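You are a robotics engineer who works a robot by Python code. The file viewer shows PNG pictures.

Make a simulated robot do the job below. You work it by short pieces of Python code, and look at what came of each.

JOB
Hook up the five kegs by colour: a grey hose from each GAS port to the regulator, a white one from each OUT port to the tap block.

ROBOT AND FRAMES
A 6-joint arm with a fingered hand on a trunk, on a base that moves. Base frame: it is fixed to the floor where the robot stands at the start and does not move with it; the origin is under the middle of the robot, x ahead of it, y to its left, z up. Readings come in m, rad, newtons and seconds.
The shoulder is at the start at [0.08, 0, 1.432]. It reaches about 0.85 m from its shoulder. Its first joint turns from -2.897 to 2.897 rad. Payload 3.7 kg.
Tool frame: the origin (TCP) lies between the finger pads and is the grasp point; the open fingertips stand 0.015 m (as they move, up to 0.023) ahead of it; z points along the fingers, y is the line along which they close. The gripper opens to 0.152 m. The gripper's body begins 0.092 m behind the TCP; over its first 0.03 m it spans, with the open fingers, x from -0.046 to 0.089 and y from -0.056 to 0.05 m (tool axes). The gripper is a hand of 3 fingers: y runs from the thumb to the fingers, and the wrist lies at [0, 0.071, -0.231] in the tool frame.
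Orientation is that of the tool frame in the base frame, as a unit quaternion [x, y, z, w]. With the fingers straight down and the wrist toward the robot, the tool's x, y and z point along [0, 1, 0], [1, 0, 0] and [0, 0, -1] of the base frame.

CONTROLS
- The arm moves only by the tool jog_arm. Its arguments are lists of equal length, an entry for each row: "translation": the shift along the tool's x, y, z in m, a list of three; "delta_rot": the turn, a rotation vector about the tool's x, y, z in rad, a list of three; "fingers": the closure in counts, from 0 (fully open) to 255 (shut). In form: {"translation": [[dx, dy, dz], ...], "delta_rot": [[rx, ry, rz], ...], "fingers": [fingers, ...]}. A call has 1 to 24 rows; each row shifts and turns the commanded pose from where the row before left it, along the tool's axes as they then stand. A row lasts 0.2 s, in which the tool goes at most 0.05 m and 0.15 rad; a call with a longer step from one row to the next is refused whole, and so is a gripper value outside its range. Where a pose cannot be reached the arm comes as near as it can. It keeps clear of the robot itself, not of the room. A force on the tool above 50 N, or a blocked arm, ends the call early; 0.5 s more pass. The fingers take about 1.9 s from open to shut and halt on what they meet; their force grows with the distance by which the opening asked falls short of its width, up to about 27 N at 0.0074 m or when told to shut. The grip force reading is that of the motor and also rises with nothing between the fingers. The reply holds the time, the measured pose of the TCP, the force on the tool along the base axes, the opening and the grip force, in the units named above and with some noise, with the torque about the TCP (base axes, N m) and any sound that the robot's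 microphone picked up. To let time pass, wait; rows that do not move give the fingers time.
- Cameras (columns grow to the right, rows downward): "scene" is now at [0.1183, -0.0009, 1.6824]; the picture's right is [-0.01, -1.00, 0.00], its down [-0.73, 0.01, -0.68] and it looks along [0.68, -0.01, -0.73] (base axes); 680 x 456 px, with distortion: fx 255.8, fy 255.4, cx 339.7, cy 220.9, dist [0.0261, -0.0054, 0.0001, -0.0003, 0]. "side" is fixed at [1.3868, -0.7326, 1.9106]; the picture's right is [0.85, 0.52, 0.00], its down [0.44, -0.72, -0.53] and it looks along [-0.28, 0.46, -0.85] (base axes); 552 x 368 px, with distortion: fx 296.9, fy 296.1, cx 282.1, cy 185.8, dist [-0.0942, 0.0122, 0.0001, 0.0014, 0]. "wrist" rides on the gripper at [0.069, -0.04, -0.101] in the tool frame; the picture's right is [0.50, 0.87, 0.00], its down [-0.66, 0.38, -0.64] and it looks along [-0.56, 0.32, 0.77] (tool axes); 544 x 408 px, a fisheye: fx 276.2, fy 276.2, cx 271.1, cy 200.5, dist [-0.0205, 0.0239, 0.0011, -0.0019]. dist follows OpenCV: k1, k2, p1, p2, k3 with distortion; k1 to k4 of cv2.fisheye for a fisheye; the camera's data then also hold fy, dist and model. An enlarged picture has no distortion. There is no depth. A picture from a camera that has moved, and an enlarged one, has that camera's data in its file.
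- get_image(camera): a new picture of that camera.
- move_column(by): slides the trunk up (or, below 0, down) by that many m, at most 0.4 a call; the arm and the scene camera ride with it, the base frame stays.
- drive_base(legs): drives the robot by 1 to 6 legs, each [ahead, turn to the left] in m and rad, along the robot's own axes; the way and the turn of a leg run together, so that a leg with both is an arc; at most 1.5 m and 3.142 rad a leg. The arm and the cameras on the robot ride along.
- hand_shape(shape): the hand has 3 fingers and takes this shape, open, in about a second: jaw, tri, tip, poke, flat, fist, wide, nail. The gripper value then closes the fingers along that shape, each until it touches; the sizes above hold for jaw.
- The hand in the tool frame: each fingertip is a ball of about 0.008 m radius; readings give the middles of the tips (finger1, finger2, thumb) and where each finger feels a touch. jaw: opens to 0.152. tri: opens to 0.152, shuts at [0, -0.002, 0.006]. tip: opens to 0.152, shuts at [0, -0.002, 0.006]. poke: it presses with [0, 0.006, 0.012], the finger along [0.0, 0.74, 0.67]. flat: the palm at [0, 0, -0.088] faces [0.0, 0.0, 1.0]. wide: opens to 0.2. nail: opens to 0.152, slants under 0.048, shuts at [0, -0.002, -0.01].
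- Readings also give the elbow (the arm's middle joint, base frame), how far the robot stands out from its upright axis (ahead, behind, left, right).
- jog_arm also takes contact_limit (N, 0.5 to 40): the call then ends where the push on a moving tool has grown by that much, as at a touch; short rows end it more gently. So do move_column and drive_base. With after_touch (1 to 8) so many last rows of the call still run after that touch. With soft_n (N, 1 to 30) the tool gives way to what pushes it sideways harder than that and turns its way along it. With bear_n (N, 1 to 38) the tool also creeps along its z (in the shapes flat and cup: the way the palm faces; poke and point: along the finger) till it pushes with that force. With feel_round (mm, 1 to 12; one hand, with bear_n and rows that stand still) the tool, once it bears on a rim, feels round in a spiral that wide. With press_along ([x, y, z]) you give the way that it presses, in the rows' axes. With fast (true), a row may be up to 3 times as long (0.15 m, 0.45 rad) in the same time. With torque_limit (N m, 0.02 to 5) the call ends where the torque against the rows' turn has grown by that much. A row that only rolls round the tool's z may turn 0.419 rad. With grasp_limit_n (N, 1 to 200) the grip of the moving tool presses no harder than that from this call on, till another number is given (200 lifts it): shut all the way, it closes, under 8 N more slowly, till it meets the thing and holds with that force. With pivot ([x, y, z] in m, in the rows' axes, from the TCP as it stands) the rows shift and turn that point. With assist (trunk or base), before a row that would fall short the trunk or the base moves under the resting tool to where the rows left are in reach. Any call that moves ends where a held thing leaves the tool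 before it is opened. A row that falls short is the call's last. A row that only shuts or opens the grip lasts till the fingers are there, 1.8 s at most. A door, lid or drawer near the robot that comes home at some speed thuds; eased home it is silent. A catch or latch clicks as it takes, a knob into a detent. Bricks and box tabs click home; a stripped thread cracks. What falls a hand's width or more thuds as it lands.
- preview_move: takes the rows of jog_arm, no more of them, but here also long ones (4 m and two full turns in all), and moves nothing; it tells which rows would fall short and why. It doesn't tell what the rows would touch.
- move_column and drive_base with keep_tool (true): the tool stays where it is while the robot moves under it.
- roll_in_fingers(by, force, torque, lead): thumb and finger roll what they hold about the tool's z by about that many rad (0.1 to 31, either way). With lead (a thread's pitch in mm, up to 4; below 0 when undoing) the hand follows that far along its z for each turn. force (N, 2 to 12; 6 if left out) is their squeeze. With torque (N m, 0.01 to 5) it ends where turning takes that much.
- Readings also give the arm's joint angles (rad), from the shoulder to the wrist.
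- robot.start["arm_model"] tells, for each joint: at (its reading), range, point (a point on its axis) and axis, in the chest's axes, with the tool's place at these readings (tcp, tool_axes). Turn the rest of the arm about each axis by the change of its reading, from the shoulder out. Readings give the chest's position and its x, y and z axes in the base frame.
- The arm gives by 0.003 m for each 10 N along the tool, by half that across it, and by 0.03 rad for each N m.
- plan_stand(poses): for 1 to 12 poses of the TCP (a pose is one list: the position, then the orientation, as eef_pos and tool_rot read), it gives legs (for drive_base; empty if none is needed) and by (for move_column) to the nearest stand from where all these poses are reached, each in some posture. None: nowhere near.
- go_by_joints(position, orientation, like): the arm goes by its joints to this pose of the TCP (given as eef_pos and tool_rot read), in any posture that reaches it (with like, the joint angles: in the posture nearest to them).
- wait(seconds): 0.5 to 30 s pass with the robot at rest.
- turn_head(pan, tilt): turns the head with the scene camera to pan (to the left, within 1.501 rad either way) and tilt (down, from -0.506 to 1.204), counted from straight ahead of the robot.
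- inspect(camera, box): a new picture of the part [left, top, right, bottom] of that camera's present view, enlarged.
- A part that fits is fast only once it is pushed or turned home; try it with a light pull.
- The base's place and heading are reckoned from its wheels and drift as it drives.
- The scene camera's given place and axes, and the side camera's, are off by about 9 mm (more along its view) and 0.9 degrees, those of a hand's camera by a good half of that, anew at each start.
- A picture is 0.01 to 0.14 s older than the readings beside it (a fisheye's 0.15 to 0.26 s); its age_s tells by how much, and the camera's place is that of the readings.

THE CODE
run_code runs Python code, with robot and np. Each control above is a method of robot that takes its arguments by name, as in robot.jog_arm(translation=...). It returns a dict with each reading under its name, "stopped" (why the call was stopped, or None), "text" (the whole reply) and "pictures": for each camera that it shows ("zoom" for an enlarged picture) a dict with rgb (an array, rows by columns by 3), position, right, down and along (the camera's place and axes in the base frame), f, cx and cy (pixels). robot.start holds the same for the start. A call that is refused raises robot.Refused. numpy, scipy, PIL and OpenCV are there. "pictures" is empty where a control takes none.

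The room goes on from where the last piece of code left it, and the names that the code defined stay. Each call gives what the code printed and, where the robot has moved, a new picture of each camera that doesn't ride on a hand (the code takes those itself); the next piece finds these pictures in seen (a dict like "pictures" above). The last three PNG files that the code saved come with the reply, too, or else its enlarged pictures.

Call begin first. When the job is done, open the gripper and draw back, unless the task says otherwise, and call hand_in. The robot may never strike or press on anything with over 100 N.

Request:
begin()

```text
The code runs in /workdir/runs/start0.
time: 0.0
eef_pos: [0.4256, 0.2614, 0.8805]
tool_rot: [0.707, 0.707, 0.0, 0.001]
wrist_force: [0.2, 0.4, 0.0]
wrist_torque: [0.01, 0.02, 0.0]
opening: 0.1521
grip_force: 0.1
shape: jaw
fingertips: [[0.073, 0.0429, 0.0059], [-0.0731, 0.0416, 0.0059], [0.0005, -0.0844, 0.0054]]
joint angles: [-0.56, 0.665, 0.0, 0.757, 0.386, -2.011, 0.618]
elbow: [0.2804, 0.1237, 1.1849]
trunk travel left (down, up): [-0.792, 0.048]
robot x, y, heading: [-0.0015, 0.0012, -0.001]
stands out: [0.559, 0.268, 0.357, 0.304]
chest position: [0.0003, -0.0007, 1.4323]
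chest axes: [[1.0, 0.0, 0.0], [0.0, 1.0, -0.0001], [0.0, 0.0001, 1.0]]
head pan, tilt: [-0.012, 0.822]
at 0 s; pictures: scene, side
```

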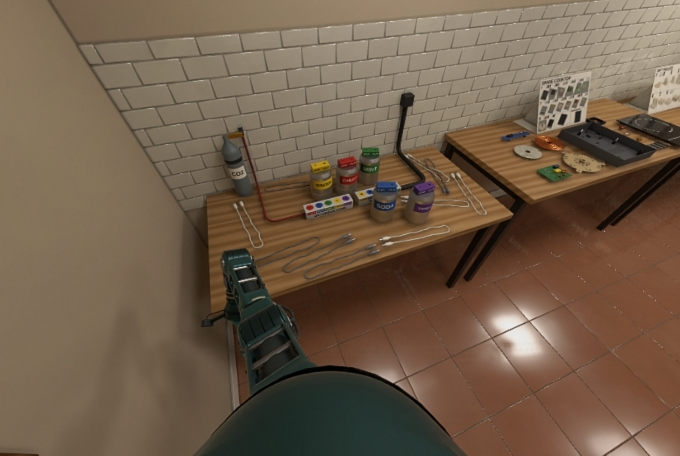

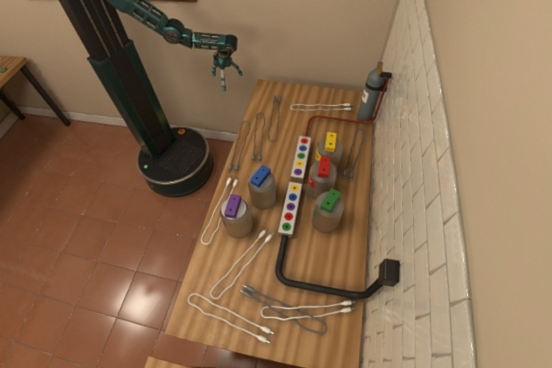

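```python
import cv2, json
from PIL import Image
print({k:v for k,v in robot.start.items() if k not in ('pictures','text')})
for c,p in robot.start['pictures'].items():
    print(c,{k:v for k,v in p.items() if k!='rgb'})
r=robot.inspect(camera='scene',box=[280,135,450,245])
print(r['text'])
r=robot.inspect(camera='side',box=[200,110,380,250])
print(r['text'])
r=robot.inspect(camera='scene',box=[200,120,520,310])
```

```text
{'stopped': None, 'time': 0.0, 'eef_pos': [0.4256, 0.2614, 0.8805], 'tool_rot': [0.707, 0.707, 0.0, 0.001], 'wrist_force': [0.2, 0.4, 0.0], 'wrist_torque': [0.01, 0.02, 0.0], 'opening': 0.1521, 'grip_force': 0.1, 'shape': 'jaw', 'fingertips': [[0.073, 0.0429, 0.0059], [-0.0731, 0.0416, 0.0059], [0.0005, -0.0844, 0.0054]], 'joint angles': [-0.56, 0.665, 0.0, 0.757, 0.386, -2.011, 0.618], 'elbow': [0.2804, 0.1237, 1.1849], 'trunk travel left (down, up)': [-0.792, 0.048], 'robot x, y, heading': [-0.0015, 0.0012, -0.001], 'stands out': [0.559, 0.268, 0.357, 0.304], 'chest position': [0.0003, -0.0007, 1.4323], 'chest axes': [[1.0, 0.0, 0.0], [0.0, 1.0, -0.0001], [0.0, 0.0001, 1.0]], 'head pan, tilt': [-0.012, 0.822], 'arm_model': {'at': [-0.55938, 0.66532, 0.0, 0.7566, 0.38642, -2.0101, 0.61854], 'range': [[-2.86234, 2.86234], [-1.15192, 2.16421], [0.0, 0.0], [0.03491, 2.56563], [-2.86234, 2.86234], [-2.00713, 0.95993], [-3.00197, 3.00197]], 'point': [[0.08, -0.0001, 0.0983], [0.08, -0.0001, 0.0001], [0.1335, 0.0334, -0.0805], [0.2819, 0.1263, -0.2468], [0.3477, 0.1675, -0.2939], [0.4969, 0.2609, -0.3202], [0.4519, 0.2609, -0.3739]], 'axis': [[0.0, 0.0001, -1.0], [0.5307, -0.8476, -0.0001], [0.0, 0.0, 0.0], [0.5307, -0.8476, -0.0001], [0.8382, 0.5248, -0.1482], [0.4442, -0.8147, -0.3728], [-0.6428, 0.0001, -0.766]], 'slides': [False, False, False, False,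 False, False, False], 'tcp': [0.4262, 0.261, -0.5508], 'tool_axes': [[0.0, 1.0, 0.0001], [1.0, 0.0, 0.0], [0.0, 0.0001, -1.0]]}}
scene {'position': array([ 1.1830e-01, -9.0000e-04,  1.6824e+00]), 'right': array([-1.190e-02, -9.999e-01,  1.000e-04]), 'down': array([-0.7322,  0.0087, -0.681 ]), 'along': array([ 0.6809, -0.0082, -0.7323]), 'f': 255.8, 'cx': 339.7, 'cy': 220.9, 'fy': 255.4, 'dist': array([ 0.0261, -0.0054,  0.0001, -0.0003,  0.    ]), 'model': 'radial', 'age_s': 0.035}
wrist {'position': array([0.3872, 0.3293, 0.9821]), 'right': array([0.8651, 0.5015, 0.0012]), 'down': array([ 0.3828, -0.6618,  0.6446]), 'along': array([ 0.3241, -0.5572, -0.7646]), 'f': 276.2, 'cx': 271.1, 'cy': 200.5, 'fy': 276.2, 'dist': array([-0.0205,  0.0239,  0.0011, -0.0019]), 'model': 'fisheye', 'age_s': 0.16}
side {'position': array([ 1.3868, -0.7326,  1.9106]), 'right': array([0.8547, 0.5191, 0.    ]), 'down': array([ 0.4388, -0.7226, -0.5342]), 'along': array([-0.2773,  0.4566, -0.8454]), 'f': 296.9, 'cx': 282.1, 'cy': 185.8, 'fy': 296.1, 'dist': array([-0.0942,  0.0122,  0.0001,  0.0014,  0.    ]), 'model': 'radial', 'age_s': 0.018}
4.02 times; it has an f, cx and cy of its own
2.61 times; it has an f, cx and cy of its own
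at 0 s; pictures: 002_zoom.png, 003_zoom.png, 004_zoom.png
```

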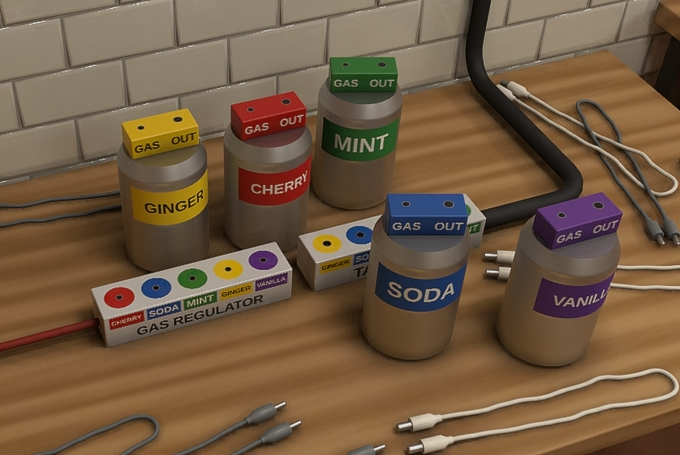

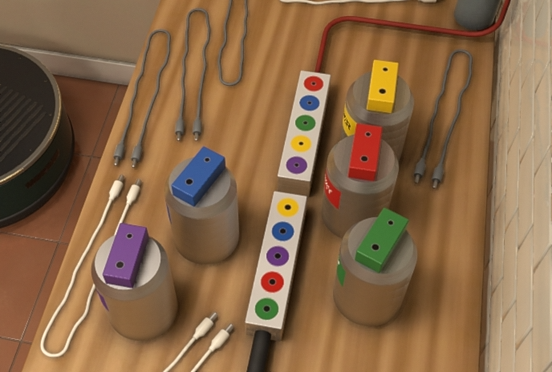

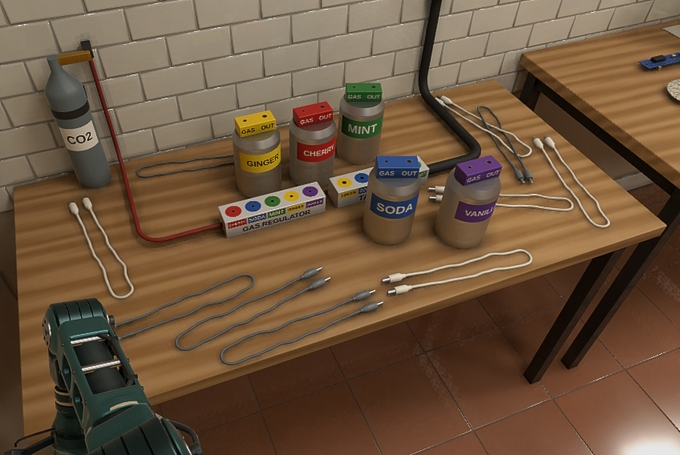

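```python
import time, os
from scipy.spatial.transform import Rotation as R
def ray(p,u,v):
    f=p['f']; fy=p.get('fy',f)
    K=np.array([[f,0,p['cx']],[0,fy,p['cy']],[0,0,1.]])
    pt=np.array([[[u,v]]],float)
    m=p.get('model')
    if m=='fisheye':
        x,y=cv2.fisheye.undistortPoints(pt,K,np.array(p['dist'],float)[:4])[0,0]
    elif m=='radial':
        x,y=cv2.undistortPoints(pt,K,np.array(p['dist'],float))[0,0]
    else:
        x,y=(u-p['cx'])/f,(v-p['cy'])/fy
    d=x*np.array(p['right'])+y*np.array(p['down'])+np.array(p['along'])
    return np.array(p['position'],float),d/np.linalg.norm(d)
def onz(p,u,v,z):
    o,d=ray(p,u,v); return o+d*(z-o[2])/d[2]
def tri(obs):
    A=np.zeros((3,3));b=np.zeros(3);rs=[]
    for p,u,v in obs:
        o,d=ray(p,u,v); M=np.eye(3)-np.outer(d,d); A+=M;b+=M@o; rs.append((o,M))
    X=np.linalg.solve(A,b)
    return X,[float(np.linalg.norm(M@(X-o))) for o,M in rs]
def proj(p,X):
    X=np.atleast_2d(np.array(X,float))-np.array(p['position'])
    c=np.stack([X@np.array(p['right']),X@np.array(p['down']),X@np.array(p['along'])],1)
    f=p['f']; fy=p.get('fy',f)
    K=np.array([[f,0,p['cx']],[0,fy,p['cy']],[0,0,1.]])
    m=p.get('model')
    if m=='fisheye':
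        return cv2.fisheye.projectPoints(c[None],np.zeros(3),np.zeros(3),K,np.array(p['dist'],float)[:4])[0][0]
    if m=='radial':
        return cv2.projectPoints(c,np.zeros(3),np.zeros(3),K,np.array(p['dist'],float))[0][:,0]
    return np.stack([f*c[:,0]/c[:,2]+p['cx'],fy*c[:,1]/c[:,2]+p['cy']],1)
def save(p,name,s=1):
    im=p['rgb'] if isinstance(p,dict) else p
    if s!=1: im=cv2.resize(im,None,fx=s,fy=s,interpolation=cv2.INTER_CUBIC)
    Image.fromarray(im).save(name+'.png')
def zoom(cam,box):
    r=robot.inspect(camera=cam,box=[int(b) for b in box]); return r['pictures']['zoom']
z1=zoom('scene',[297,140,410,216]); z2=zoom('side',[250,125,350,192]); z3=zoom('side',[210,160,320,240])
print({k:v for k,v in z1.items() if k!='rgb'}); print(z1['rgb'].shape,z2['rgb'].shape,z3['rgb'].shape)
```

```text
{'position': array([ 1.1830e-01, -9.0000e-04,  1.6824e+00]), 'right': array([-1.190e-02, -9.999e-01,  1.000e-04]), 'down': array([-0.7322,  0.0087, -0.681 ]), 'along': array([ 0.6809, -0.0082, -0.7323]), 'f': 1535.6, 'cx': 257.3, 'cy': 484.9, 'age_s': 0.035}
(455, 680, 3) (372, 552, 3) (372, 552, 3)
at 0 s; pictures: 005_zoom.png, 006_zoom.png, 007_zoom.png
```

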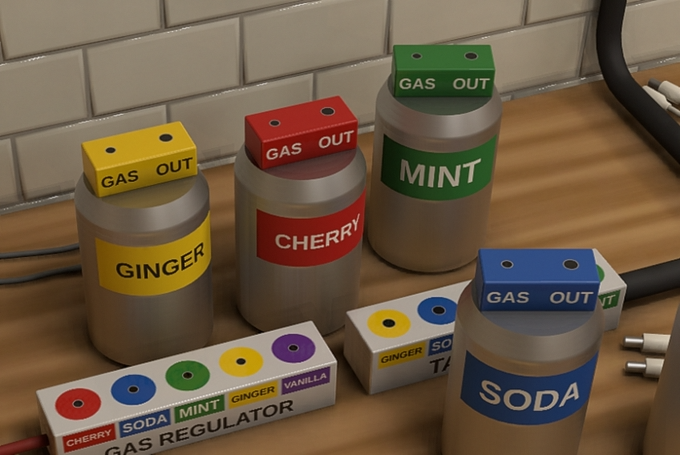

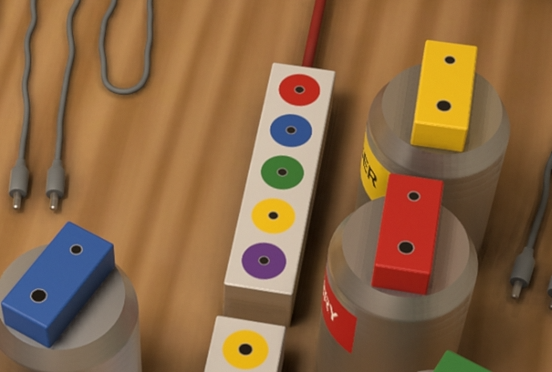

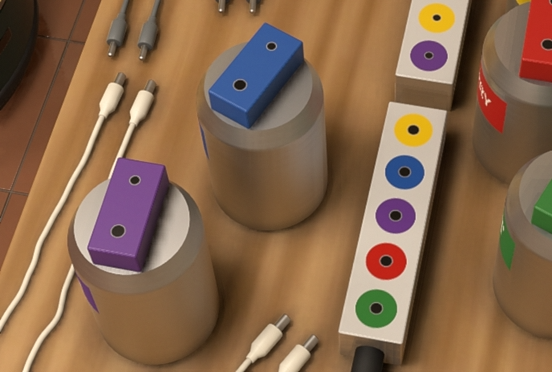

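```python
pts={'Yg':[(z1,110,150),(z2,450,60)],'Yo':[(z1,165.5,138),(z2,444,105.5)],
'Rg':[(z1,274.5,123),(z2,413.5,196)],'Ro':[(z1,327,111.5),(z2,405.5,247.5)],
'Bg':[(z1,506.5,264.5),(z2,76,249.5)],'Bo':[(z1,570.5,264.5),(z2,38.5,296)],
'regR':[(z1,78,404),(z2,299.5,89.5)],'regB':[(z1,133.5,389.5),(z2,291,130)],'regG':[(z1,188,375.5),(z2,282.5,172)],'regY':[(z1,241,361.5),(z2,273,215.5)],'regP':[(z1,293,348),(z2,264,260.5)],
'tapY':[(z1,389,323),(z3,413.5,130)],'tapB':[(z1,439,310),(z3,404.5,172)]}
for k,o in pts.items():
    X,e=tri(o); print(k,X.round(4),np.round(e,4))
z4=zoom('scene',[300,215,413,290]); z5=zoom('side',[200,140,292,200]); z6=zoom('scene',[400,140,513,215])
```

```text
Yg [1.1295 0.0987 0.9772] [0.0049 0.0049]
Yo [1.1457 0.0557 0.977 ] [0.0048 0.0048]
Rg [ 1.1648 -0.0315  0.9772] [0.0053 0.0053]
Ro [ 1.1807 -0.0745  0.9769] [0.0057 0.0057]
Bg [ 0.9843 -0.1965  0.9775] [0.0063 0.0063]
Bo [ 0.9839 -0.2429  0.9775] [0.0064 0.0064]
regR [0.9933 0.127  0.8332] [0.0045 0.0045]
regB [1.0092 0.0836 0.8334] [0.0047 0.0047]
regG [1.0252 0.0403 0.8334] [0.0047 0.0047]
regY [ 1.0409 -0.0029  0.8335] [0.0051 0.0051]
regP [ 1.057  -0.0458  0.8333] [0.0052 0.0052]
tapY [ 1.0869 -0.1271  0.8335] [0.0053 0.0053]
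tapB [ 1.1027 -0.1705  0.8338] [0.0055 0.0055]
at 0 s; pictures: 008_zoom.png, 009_zoom.png, 010_zoom.png
```

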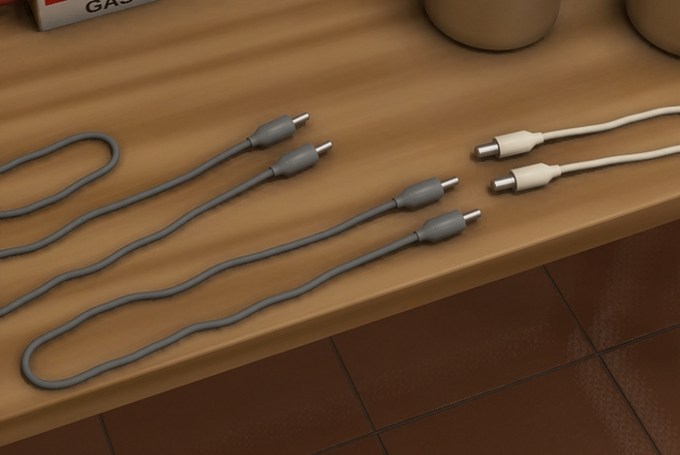

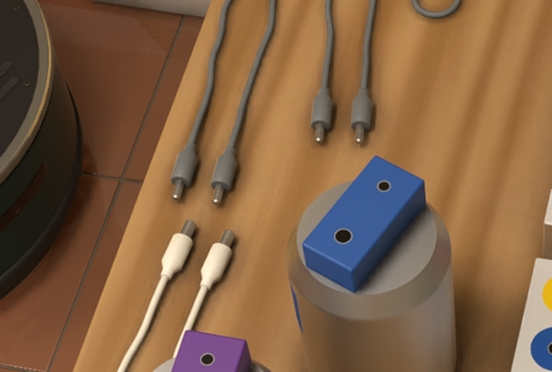

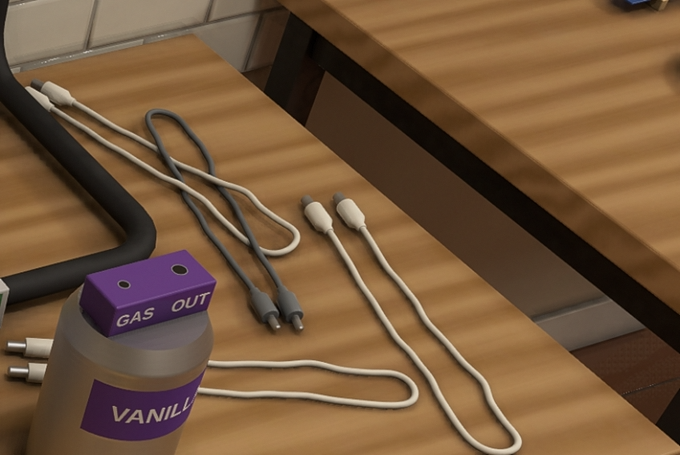

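```python
pts={'g1':[(z4,305,118),(z5,360,138)],'g2':[(z4,328,146),(z5,319,138)],'g3':[(z4,455,181),(z5,217,201)],'g4':[(z4,478,214),(z5,177,197)],
'w1':[(z4,478,152),(z5,228,234)],'w2':[(z4,494,186),(z5,189,224)]}
for k,o in pts.items():
    X,e=tri(o); print(k,X.round(4),np.round(e,4))
def ortho(ps,x0,x1,y0,y1,z,res=0.001,grid=0.1):
    # up = +x, left=+y
    xs=np.arange(x1,x0,-res); ys=np.arange(y1,y0,-res)
    X,Y=np.meshgrid(xs,ys,indexing='ij')
    P=np.stack([X.ravel(),Y.ravel(),np.full(X.size,z)],1)
    out=np.zeros(X.shape+(3,),np.uint8)
    for p in ps:
        uv=proj(p,P).reshape(X.shape+(2,)).astype(np.float32)
        front=((P-p['position'])@p['along']).reshape(X.shape)>0.01
        h,w=p['rgb'].shape[:2]
        ok=front&(uv[...,0]>0)&(uv[...,0]<w-1)&(uv[...,1]>0)&(uv[...,1]<h-1)
        im=cv2.remap(p['rgb'],uv[...,0],uv[...,1],cv2.INTER_CUBIC)
        out[ok]=im[ok]
    if grid:
        for x in np.arange(np.ceil(x0/grid)*grid,x1,grid):
            r=int(round((x1-x)/res)); cv2.line(out,(0,r),(12,r),(0,255,255),1); cv2.putText(out,'%.2f'%x,(14,r+4),0,0.4,(0,255,255),1)
            for y in np.arange(np.ceil(y0/grid)*grid,y1,grid):
                c=int(round((y1-y)/res)); cv2.drawMarker(out,(c,r),(0,255,255),cv2.MARKER_CROSS,5,1)
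        for y in np.arange(np.ceil(y0/grid)*grid,y1,grid):
            c=int(round((y1-y)/res)); cv2.putText(out,'%.2f'%y,(c-14,12),0,0.4,(0,255,255),1)
    return out
tiles=[zoom('side',[x,y,x+150,y+100]) for x in (150,280) for y in (70,165,265)]
save(ortho(tiles,0.55,1.65,-0.95,0.65,0.79,0.00125),'o1')
tiles2=[zoom('scene',[x,y,x+170,y+114]) for x in (190,355) for y in (125,215)]
save(ortho(tiles2,0.55,1.65,-0.95,0.65,0.79,0.00125),'o2')
```

```text
g1 [ 0.861  -0.0632  0.7906] [0.0043 0.0043]
g2 [ 0.8335 -0.0796  0.7907] [0.0048 0.0048]
g3 [ 0.8004 -0.1705  0.7901] [0.005 0.005]
g4 [ 0.7713 -0.1836  0.7895] [0.0047 0.0047]
w1 [ 0.8262 -0.1908  0.7907] [0.0056 0.0056]
w2 [ 0.7951 -0.1988  0.7903] [0.0056 0.0056]
at 0 s; pictures: o1.png, o2.png
```

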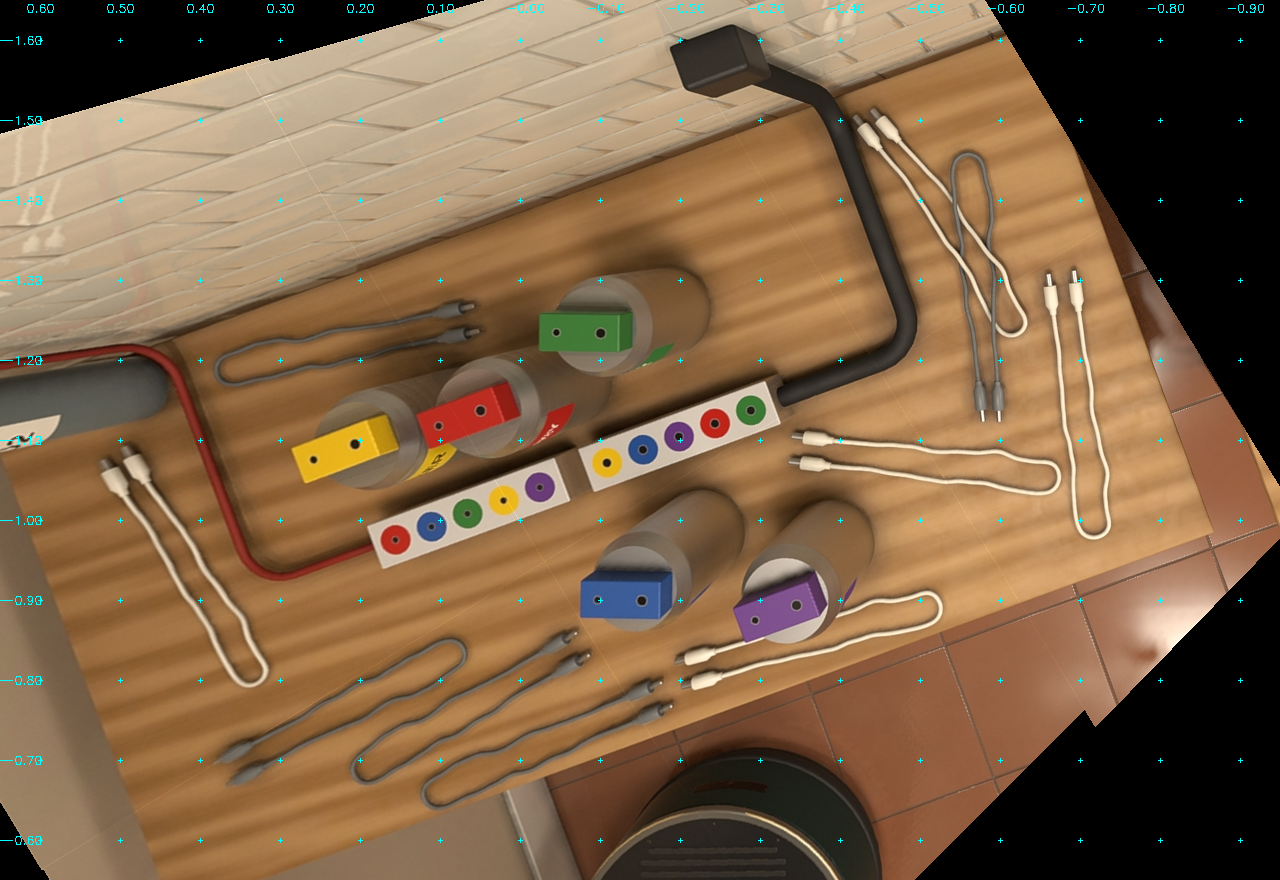

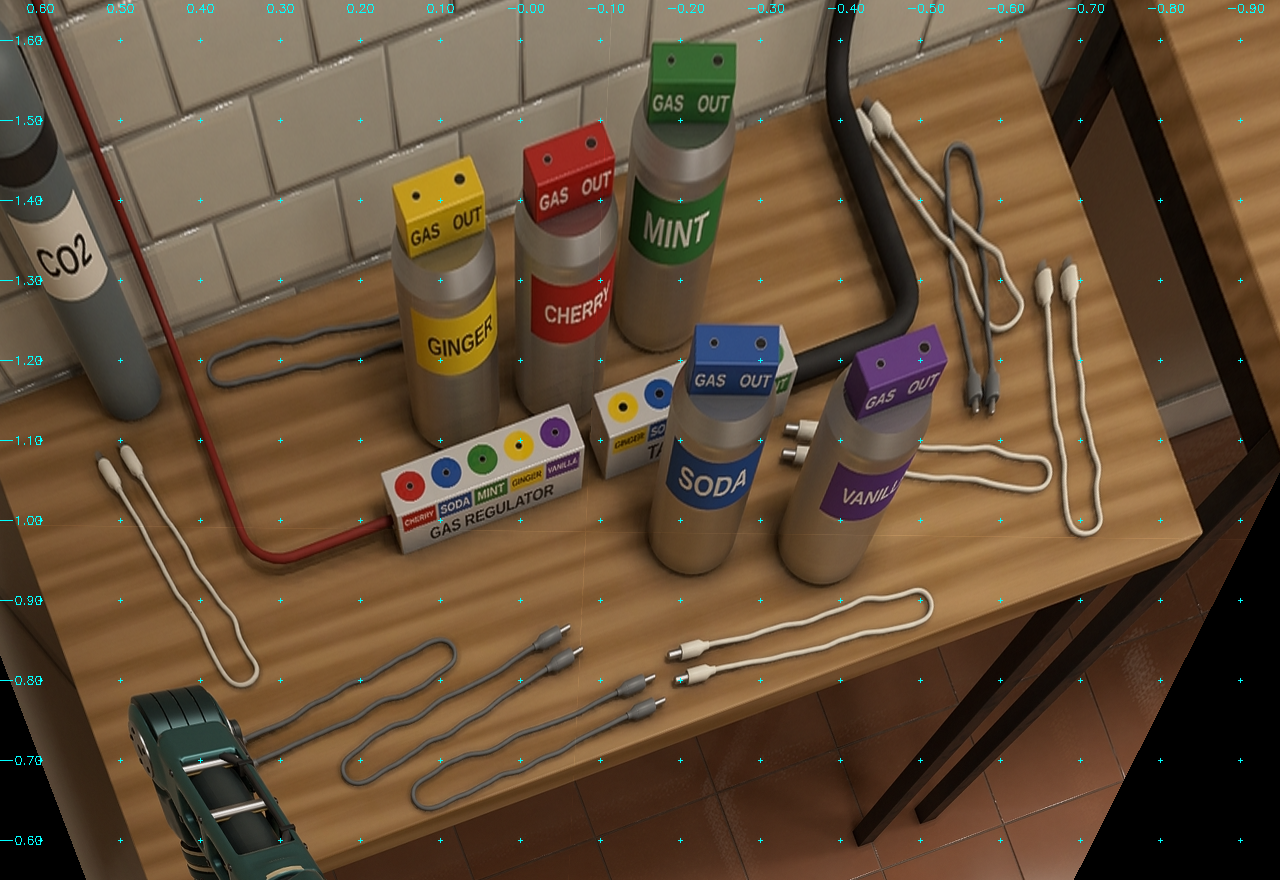

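```python
def still(f,n=1,**k):
    return robot.jog_arm(translation=[[0,0,0]]*n,delta_rot=[[0,0,0]]*n,fingers=[int(f)]*n,**k)
w=robot.get_image(camera='wrist')['pictures']['wrist']; ims=[w['rgb']]
for sh in ['jaw','tri','tip','nail']:
    r=robot.hand_shape(shape=sh); print(sh,r['opening'],r['fingertips'])
    for f in [100,160,200,230,255]:
        r=still(f,2); print('  ',f,r['opening'],r['fingertips'],r['grip_force'])
        if f==200: ims.append(robot.get_image(camera='wrist')['pictures']['wrist']['rgb'])
print(r['text'])
save(np.vstack([np.hstack(ims[1:3]),np.hstack(ims[3:5])]),'a'); save(ims[0],'b',2)
```

```text
jaw 0.1521 [[0.073, 0.0429, 0.0059], [-0.0731, 0.0416, 0.0059], [0.0005, -0.0844, 0.0054]]
   100 0.0907 [[0.0452, 0.0271, 0.0067], [-0.0461, 0.0276, 0.0063], [0.0002, -0.0547, 0.0063]] 0.1
   160 0.0575 [[0.0314, 0.0183, 0.0066], [-0.0324, 0.0175, 0.0069], [-0.0009, -0.0359, 0.0061]] 0.0
   200 0.0317 [[0.0198, 0.0112, 0.0045], [-0.0185, 0.01, 0.0052], [-0.0001, -0.0236, 0.0065]] 0.3
   230 0.0132 [[0.009, 0.0045, 0.0044], [-0.0093, 0.0051, 0.0036], [0.0001, -0.0114, 0.0047]] 0.0
   255 0.0004 [[0.0049, 0.0033, 0.0064], [-0.0051, 0.0035, 0.0058], [0.0003, -0.0055, 0.0062]] 27.4
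tri 0.1408 [[0.0691, 0.0403, 0.0075], [-0.0694, 0.0397, 0.0079], [-0.0002, -0.0779, 0.0092]]
   100 0.0925 [[0.0469, 0.0268, 0.0062], [-0.0469, 0.0277, 0.0065], [0.0002, -0.0555, 0.0059]] 0.1
   160 0.0558 [[0.0303, 0.0176, 0.0057], [-0.0313, 0.018, 0.0062], [0.0001, -0.0358, 0.0059]] 0.0
   200 0.0321 [[0.021, 0.0113, 0.0066], [-0.0205, 0.0121, 0.0065], [-0.0004, -0.0256, 0.0063]] 0.0
   230 0.015 [[0.013, 0.0082, 0.0059], [-0.0122, 0.0085, 0.0061], [-0.0005, -0.0165, 0.0055]] 0.0
   255 0.0 [[0.0054, 0.0029, 0.0054], [-0.005, 0.0035, 0.0057], [-0.0005, -0.0053, 0.0056]] 27.2
tip 0.1448 [[0.0695, 0.04, 0.0076], [-0.0687, 0.04, 0.0067], [-0.0004, -0.0815, 0.0079]]
   100 0.0931 [[0.0465, 0.0266, 0.0063], [-0.0469, 0.027, 0.0063], [0.0001, -0.0542, 0.0074]] 0.1
   160 0.0555 [[0.0306, 0.0184, 0.0054], [-0.0308, 0.0177, 0.0054], [0.0009, -0.0363, 0.0058]] 0.1
   200 0.033 [[0.0199, 0.0118, 0.0051], [-0.0198, 0.0124, 0.0051], [-0.0001, -0.0249, 0.0061]] 0.0
   230 0.0134 [[0.0129, 0.0083, 0.0063], [-0.0135, 0.0081, 0.006], [0.0007, -0.0149, 0.0058]] 0.0
   255 0.0 [[0.0052, 0.0036, 0.0061], [-0.0048, 0.0036, 0.0058], [-0.0006, -0.0058, 0.0064]] 27.0
nail 0.143 [[0.069, 0.0407, 0.0083], [-0.0687, 0.0401, 0.0084], [0.0007, -0.0807, 0.0078]]
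   100 0.0927 [[0.0469, 0.0271, 0.0053], [-0.0468, 0.0272, 0.0058], [0.0002, -0.0553, 0.0056]] 0.1
   160 0.0554 [[0.0306, 0.0188, -0.0042], [-0.0312, 0.0184, -0.004], [0.0003, -0.0372, -0.004]] 0.1
   200 0.0312 [[0.0206, 0.0117, -0.0103], [-0.0203, 0.0116, -0.0098], [-0.0002, -0.0243, -0.0103]] 0.0
   230 0.0131 [[0.0087, 0.0052, -0.0135], [-0.0087, 0.0044, -0.0128], [-0.0002, -0.0126, -0.0121]] 0.0
   255 0.0 [[0.0058, 0.0029, -0.0112], [-0.006, 0.0028, -0.0105], [-0.0002, -0.0065, -0.0115]] 27.1
time: 33.3
eef_pos: [0.4256, 0.2614, 0.8805]
tool_rot: [0.707, 0.707, 0.0, 0.001]
wrist_force: [0.2, 0.1, 0.6]
mean force: [0.07, 0.21, 0.12]
wrist_torque: [0.0, -0.02, -0.01]
opening: 0.0
grip_force: 27.1
shape: nail
fingertips: [[0.0058, 0.0029, -0.0112], [-0.006, 0.0028, -0.0105], [-0.0002, -0.0065, -0.0115]]
joint angles: [-0.559, 0.665, 0.0, 0.757, 0.386, -2.011, 0.618]
elbow: [0.2804, 0.1237, 1.1849]
joints allow a turn about the tool's z of: [2.269, 0.0]
trunk travel left (down, up): [-0.792, 0.048]
robot x, y, heading: [-0.0015, 0.0012, -0.001]
stands out: [0.559, 0.268, 0.357, 0.304]
chest position: [0.0004, -0.0007, 1.4323]
chest axes: [[1.0, 0.0, 0.0], [0.0, 1.0, -0.0001], [0.0, 0.0001, 1.0]]
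head pan, tilt: [-0.012, 0.822]
at 33 s; pictures: scene, side, a.png, b.png
```

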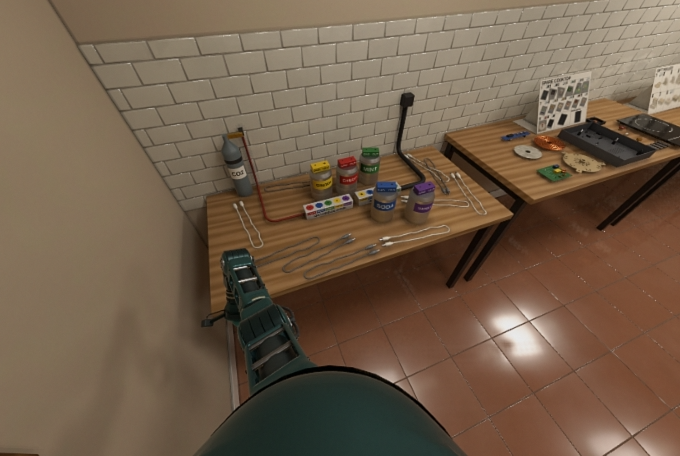

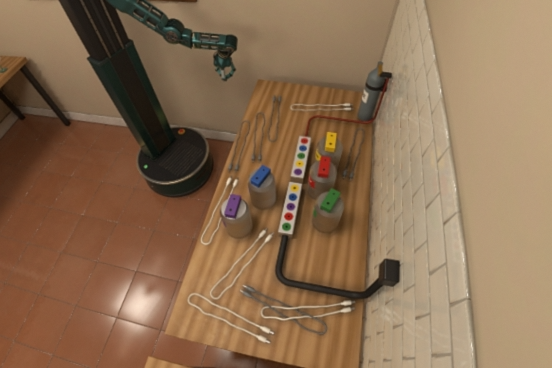

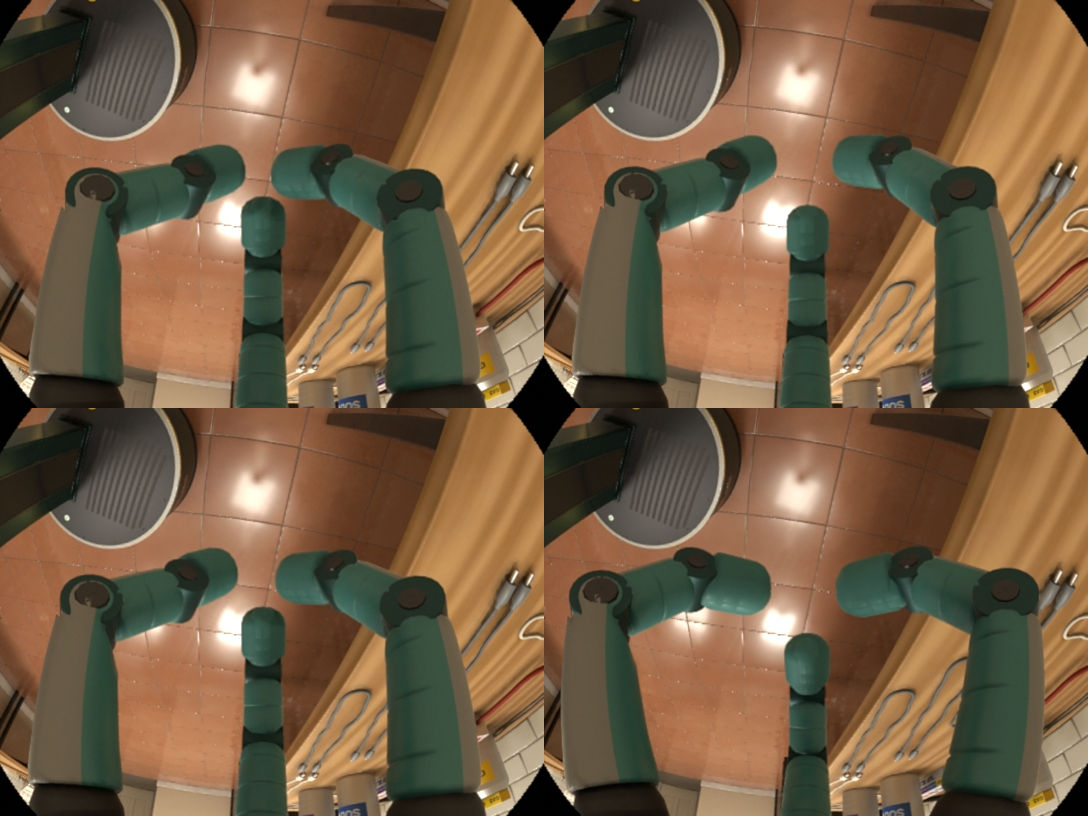

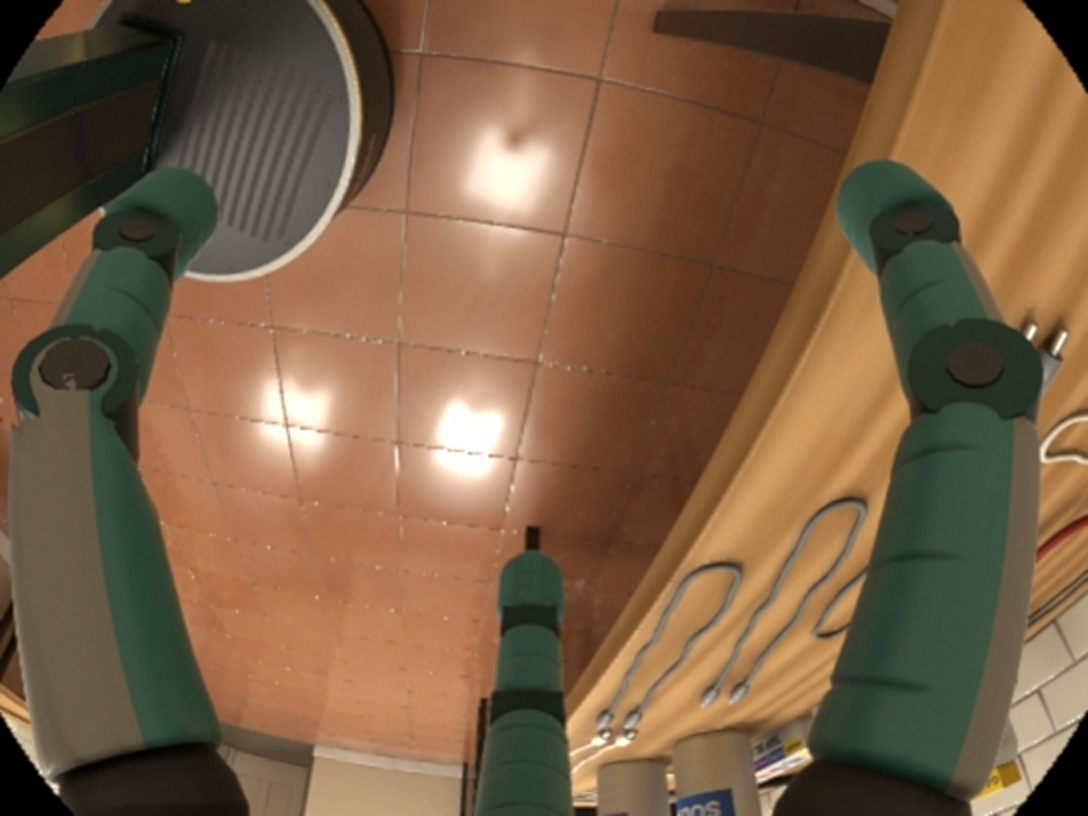

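```python
r=robot.hand_shape(shape='tri'); r=still(200,2)
h1=zoom('side',[180,25,272,87]); save(h1,'a',2)
s=seen['scene']; sd=seen['side']
U=np.array([np.cos(np.radians(20.2)),np.sin(np.radians(20.2)),0]); V=np.array([-U[1],U[0],0])
def uv(X): return np.array([X@U,X@V,X[2]]).round(3)
for nm,p,u,v,z in [('tbl FR',s,513,214,0.78),('tbl BR',s,443,152,0.78),('tbl BL',s,206,197,0.78),('tbl FL',s,212,310,0.78),('wall floor',s,238,400,0),('wall floor',s,231,335,0),('leg',s,450,286,0),('leg2',s,467,279,0),('tbl2 FL',s,534,204,0.78),
  ('tbl FL',sd,257,79,0.78),('tbl FR',sd,166,333,0.78),('wall floor',sd,100,124,0),('wall floor',sd,220,139,0)]:
    print(nm,uv(onz(p,u,v,z)))
print(uv(np.array([0.9933,0.127,0.8332])),uv(np.array([1.1027,-0.1705,0.8338])))
h2=zoom('side',[40,0,280,210]); save(h2,'b',2)
```

```text
tbl FR [ 0.636 -1.149  0.78 ]
tbl BR [ 1.222 -1.172  0.78 ]
tbl BL [1.304 0.252 0.78 ]
tbl FL [0.648 0.247 0.78 ]
wall floor [0.534 0.383 0.   ]
wall floor [ 0.897  0.391 -0.   ]
leg [ 0.687 -1.115  0.   ]
leg2 [ 0.691 -1.268  0.   ]
tbl2 FL [ 0.653 -1.303  0.78 ]
tbl FL [0.62  0.244 0.78 ]
tbl FR [ 0.626 -1.15   0.78 ]
wall floor [-0.962  0.359  0.   ]
wall floor [0.206 0.381 0.   ]
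[ 0.976 -0.224  0.833] [ 0.976 -0.541  0.834]
at 37 s; pictures: scene, side, a.png, b.png
```

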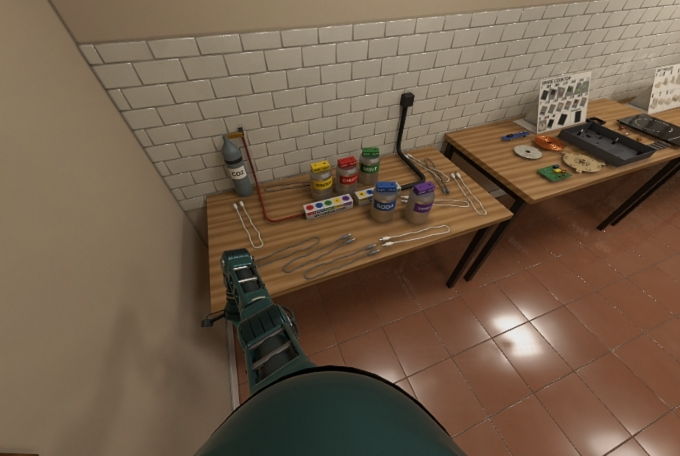

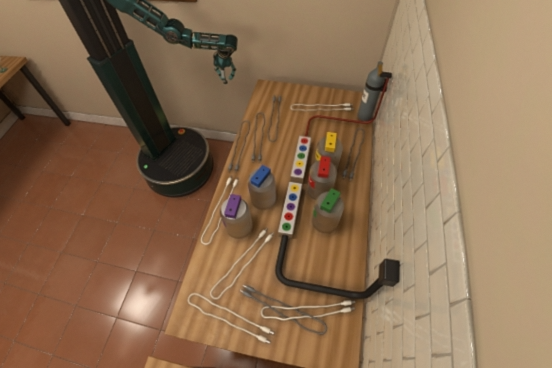

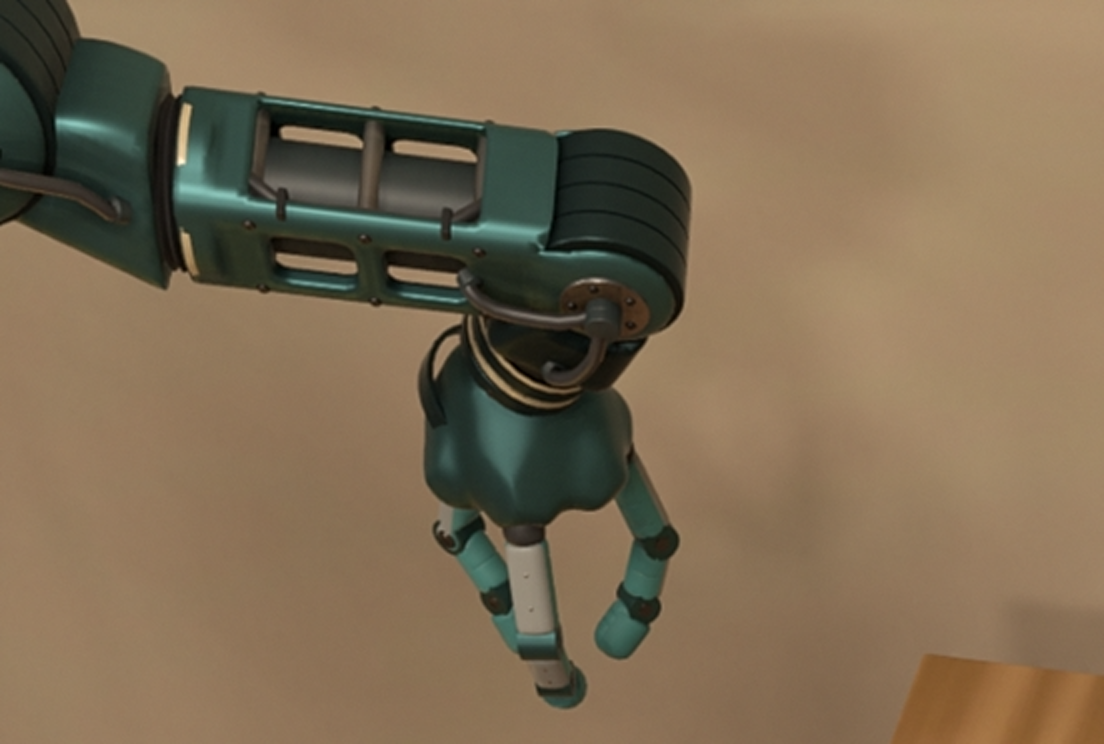

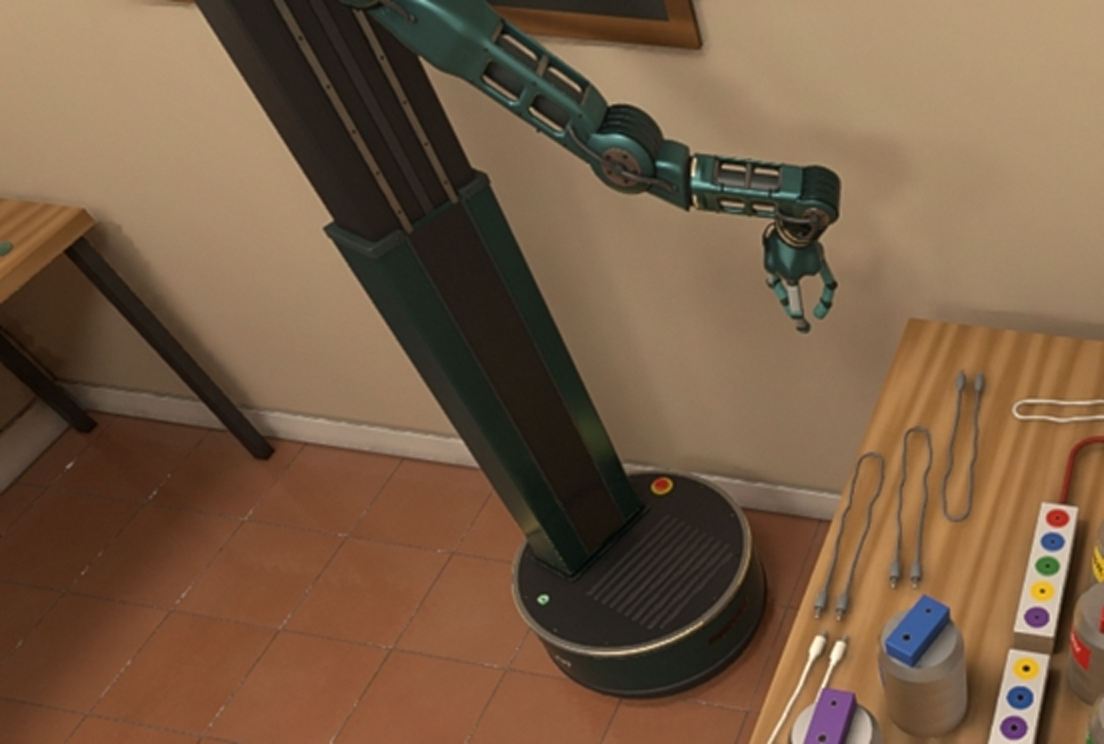

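```python
AM=robot.start['arm_model']; IDX=[0,1,3,4,5,6]
Q0=np.array(AM['at'])[IDX]; LIM=np.array(AM['range'])[IDX]; PT=np.array(AM['point'])[IDX]; AX=np.array(AM['axis'])[IDX]; AX=AX/np.linalg.norm(AX,axis=1)[:,None]
T0p=np.array(AM['tcp']); T0R=R.from_matrix(np.array(AM['tool_axes']).T).as_matrix()
def rot(a,t):
    a=np.asarray(a,float); a=a/np.linalg.norm(a)
    K=np.array([[0,-a[2],a[1]],[a[2],0,-a[0]],[-a[1],a[0],0]]); return np.eye(3)+np.sin(t)*K+(1-np.cos(t))*K@K
def fk(q,full=False):
    Rm=np.eye(3);t=np.zeros(3);pts=[];axs=[]
    for i in range(6):
        pts.append(Rm@PT[i]+t); axs.append(Rm@AX[i])
        Ri=rot(AX[i],q[i]-Q0[i]); t=t+Rm@(PT[i]-Ri@PT[i]); Rm=Rm@Ri
    p=Rm@T0p+t; Rt=Rm@T0R
    return (p,Rt,np.array(pts),np.array(axs)) if full else (p,Rt)
p,Rt,pts,axs=fk(np.zeros(6),True); print(p.round(4),Rt.round(3),pts.round(4),axs.round(3),sep='\n')
print(T0R.T@(PT[4]-T0p), T0R.T@AX[5])
```

```text
[ 0.1741  0.     -0.825 ]
[[-0.     0.766  0.643]
 [ 1.    -0.     0.   ]
 [ 0.     0.643 -0.766]]
[[ 8.000e-02 -1.000e-04  9.830e-02]
 [ 8.000e-02 -1.000e-04  1.000e-04]
 [ 1.150e-01 -1.000e-04 -3.412e-01]
 [ 7.990e-02 -1.000e-04 -4.249e-01]
 [ 8.000e-02 -1.000e-04 -6.029e-01]
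 [ 8.000e-02 -1.000e-04 -6.730e-01]]
[[ 0.  0. -1.]
 [ 0. -1. -0.]
 [ 0. -1. -0.]
 [ 0.  0. -1.]
 [ 0. -1. -0.]
 [ 0.  0. -1.]]
[-7.69399996e-05  7.07000000e-02 -2.30600009e-01] [ 2.34006099e-05 -6.42816762e-01  7.66019980e-01]
at 37 s; pictures: none, as the robot has not moved
```

```python
WT=np.array([0,0.0707,-0.2306]); R00=fk(np.zeros(6))[1]
L1=np.hypot(0.035,0.3413); A1=np.arctan2(0.035,0.3413); L2=np.hypot(0.035,0.2617); A2=-np.arctan2(0.035,0.2617)
def Rz(t): c,s=np.cos(t),np.sin(t); return np.array([[c,-s,0],[s,c,0],[0,0,1.]])
def Ry(t): c,s=np.cos(t),np.sin(t); return np.array([[c,0,s],[0,1,0],[-s,0,c]])
def Rx(t): c,s=np.cos(t),np.sin(t); return np.array([[1,0,0],[0,c,-s],[0,s,c]])
def wrap(a): return (a+np.pi)%(2*np.pi)-np.pi
def ik(p,Rt,margin=0.0,lim=True):
    W=p+Rt@WT-np.array([0.08,0,0]); rho=np.hypot(W[0],W[1]); d2=W@W
    c=(d2-L1*L1-L2*L2)/(2*L1*L2)
    if abs(c)>1: return []
    e=np.arccos(c); q1=-np.arctan2(W[1],W[0]); q3=e-A2+A1
    q2=np.arctan2(rho,-W[2])-np.arctan2(L2*np.sin(e),L1+L2*np.cos(e))-A1
    M=(Rz(-q1)@Ry(-(q2+q3))).T@Rt@R00.T
    out=[]
    for sg in (1,-1):
        b=sg*np.arccos(np.clip(M[2,2],-1,1)); a=np.arctan2(sg*M[1,2],sg*M[0,2]); g=np.arctan2(sg*M[2,1],-sg*M[2,0])
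        q=np.array([q1,q2,q3,-a,-b,-g])
        if not lim or (np.all(q>=LIM[:,0]+margin) and np.all(q<=LIM[:,1]-margin)): out.append(q)
    return out
for _ in range(3):
    q=np.random.uniform(LIM[:,0],LIM[:,1]); q[1]=abs(q[1])/2;q[2]=max(q[2],0.4); print(q.round(3),[x.round(3) for x in ik(*fk(q))])
wc=dict(w); wc['position']=np.array([0.069,-0.04,-0.101])
Rt=R.from_quat(robot.start['tool_rot']).as_matrix()
for k in ('right','down','along'): wc[k]=Rt.T@w[k]
print(Rt.T@(w['position']-np.array(robot.start['eef_pos'])),wc['right'],wc['down'],wc['along'])
def onx(u,v,x):
    o,d=ray(wc,u,v); return (o+d*(x-o[0])/d[0]).round(4)
print('tri200',onx(90,187,0.008),onx(184,163,0.008),onx(214,158,0))
print('jaw200',onx(94,188,0.008),onx(191,170,0.008),onx(226,168,0))
print('nail200',onx(54,179,0.008),onx(150,155,0.008),onx(208,180,0))
print('open',onx(37,181,0.008),onx(68,115,0.008),onx(88,101,0))
print(proj(wc,[[0,-0.0256,0.0063],[0.021,0.0113,0.0066],[-0.0205,0.0121,0.0065],[0,0,0]]))
```

```text
[-1.244  0.393  1.213 -1.077 -0.458  1.794] [array([-1.244,  0.392,  1.213, -1.076, -0.458,  1.793]), array([-1.244,  0.392,  1.213,  2.065,  0.458, -1.349])]
[-1.576  0.51   2.259  1.678 -0.618  0.969] [array([-1.575,  0.511,  2.259,  1.678, -0.619,  0.971]), array([-1.575,  0.511,  2.259, -1.464,  0.619, -2.171])]
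[-1.359  0.238  1.374  1.236 -0.582  2.163] [array([-1.358,  0.238,  1.375,  1.236, -0.583,  2.163]), array([-1.358,  0.238,  1.375, -1.906,  0.583, -0.979])]
[ 0.06775619 -0.03825619 -0.10175015] [ 5.01498666e-01  8.65101334e-01 -6.85712399e-04] [-0.66271069  0.38371069 -0.6431212 ] [-0.55611765  0.32301765  0.765845  ]
tri200 [ 0.008  -0.0649 -0.0469] [ 0.008  -0.0416 -0.0176] [ 0.     -0.0302  0.0063]
jaw200 [ 0.008  -0.0636 -0.0466] [ 0.008  -0.0381 -0.0198] [ 0.     -0.0235  0.0028]
nail200 [ 0.008  -0.0761 -0.0501] [ 0.008  -0.0541 -0.0215] [ 0.     -0.0298 -0.0107]
open [ 0.008  -0.0801 -0.0536] [ 0.008  -0.0918 -0.0196] [ 0.     -0.0983  0.0073]
[[222.94614937 162.02283687]
 [314.87254818 162.1976422 ]
 [271.31095155 219.32692293]
 [270.95273665 192.17270768]]
at 37 s; pictures: none, as the robot has not moved
```

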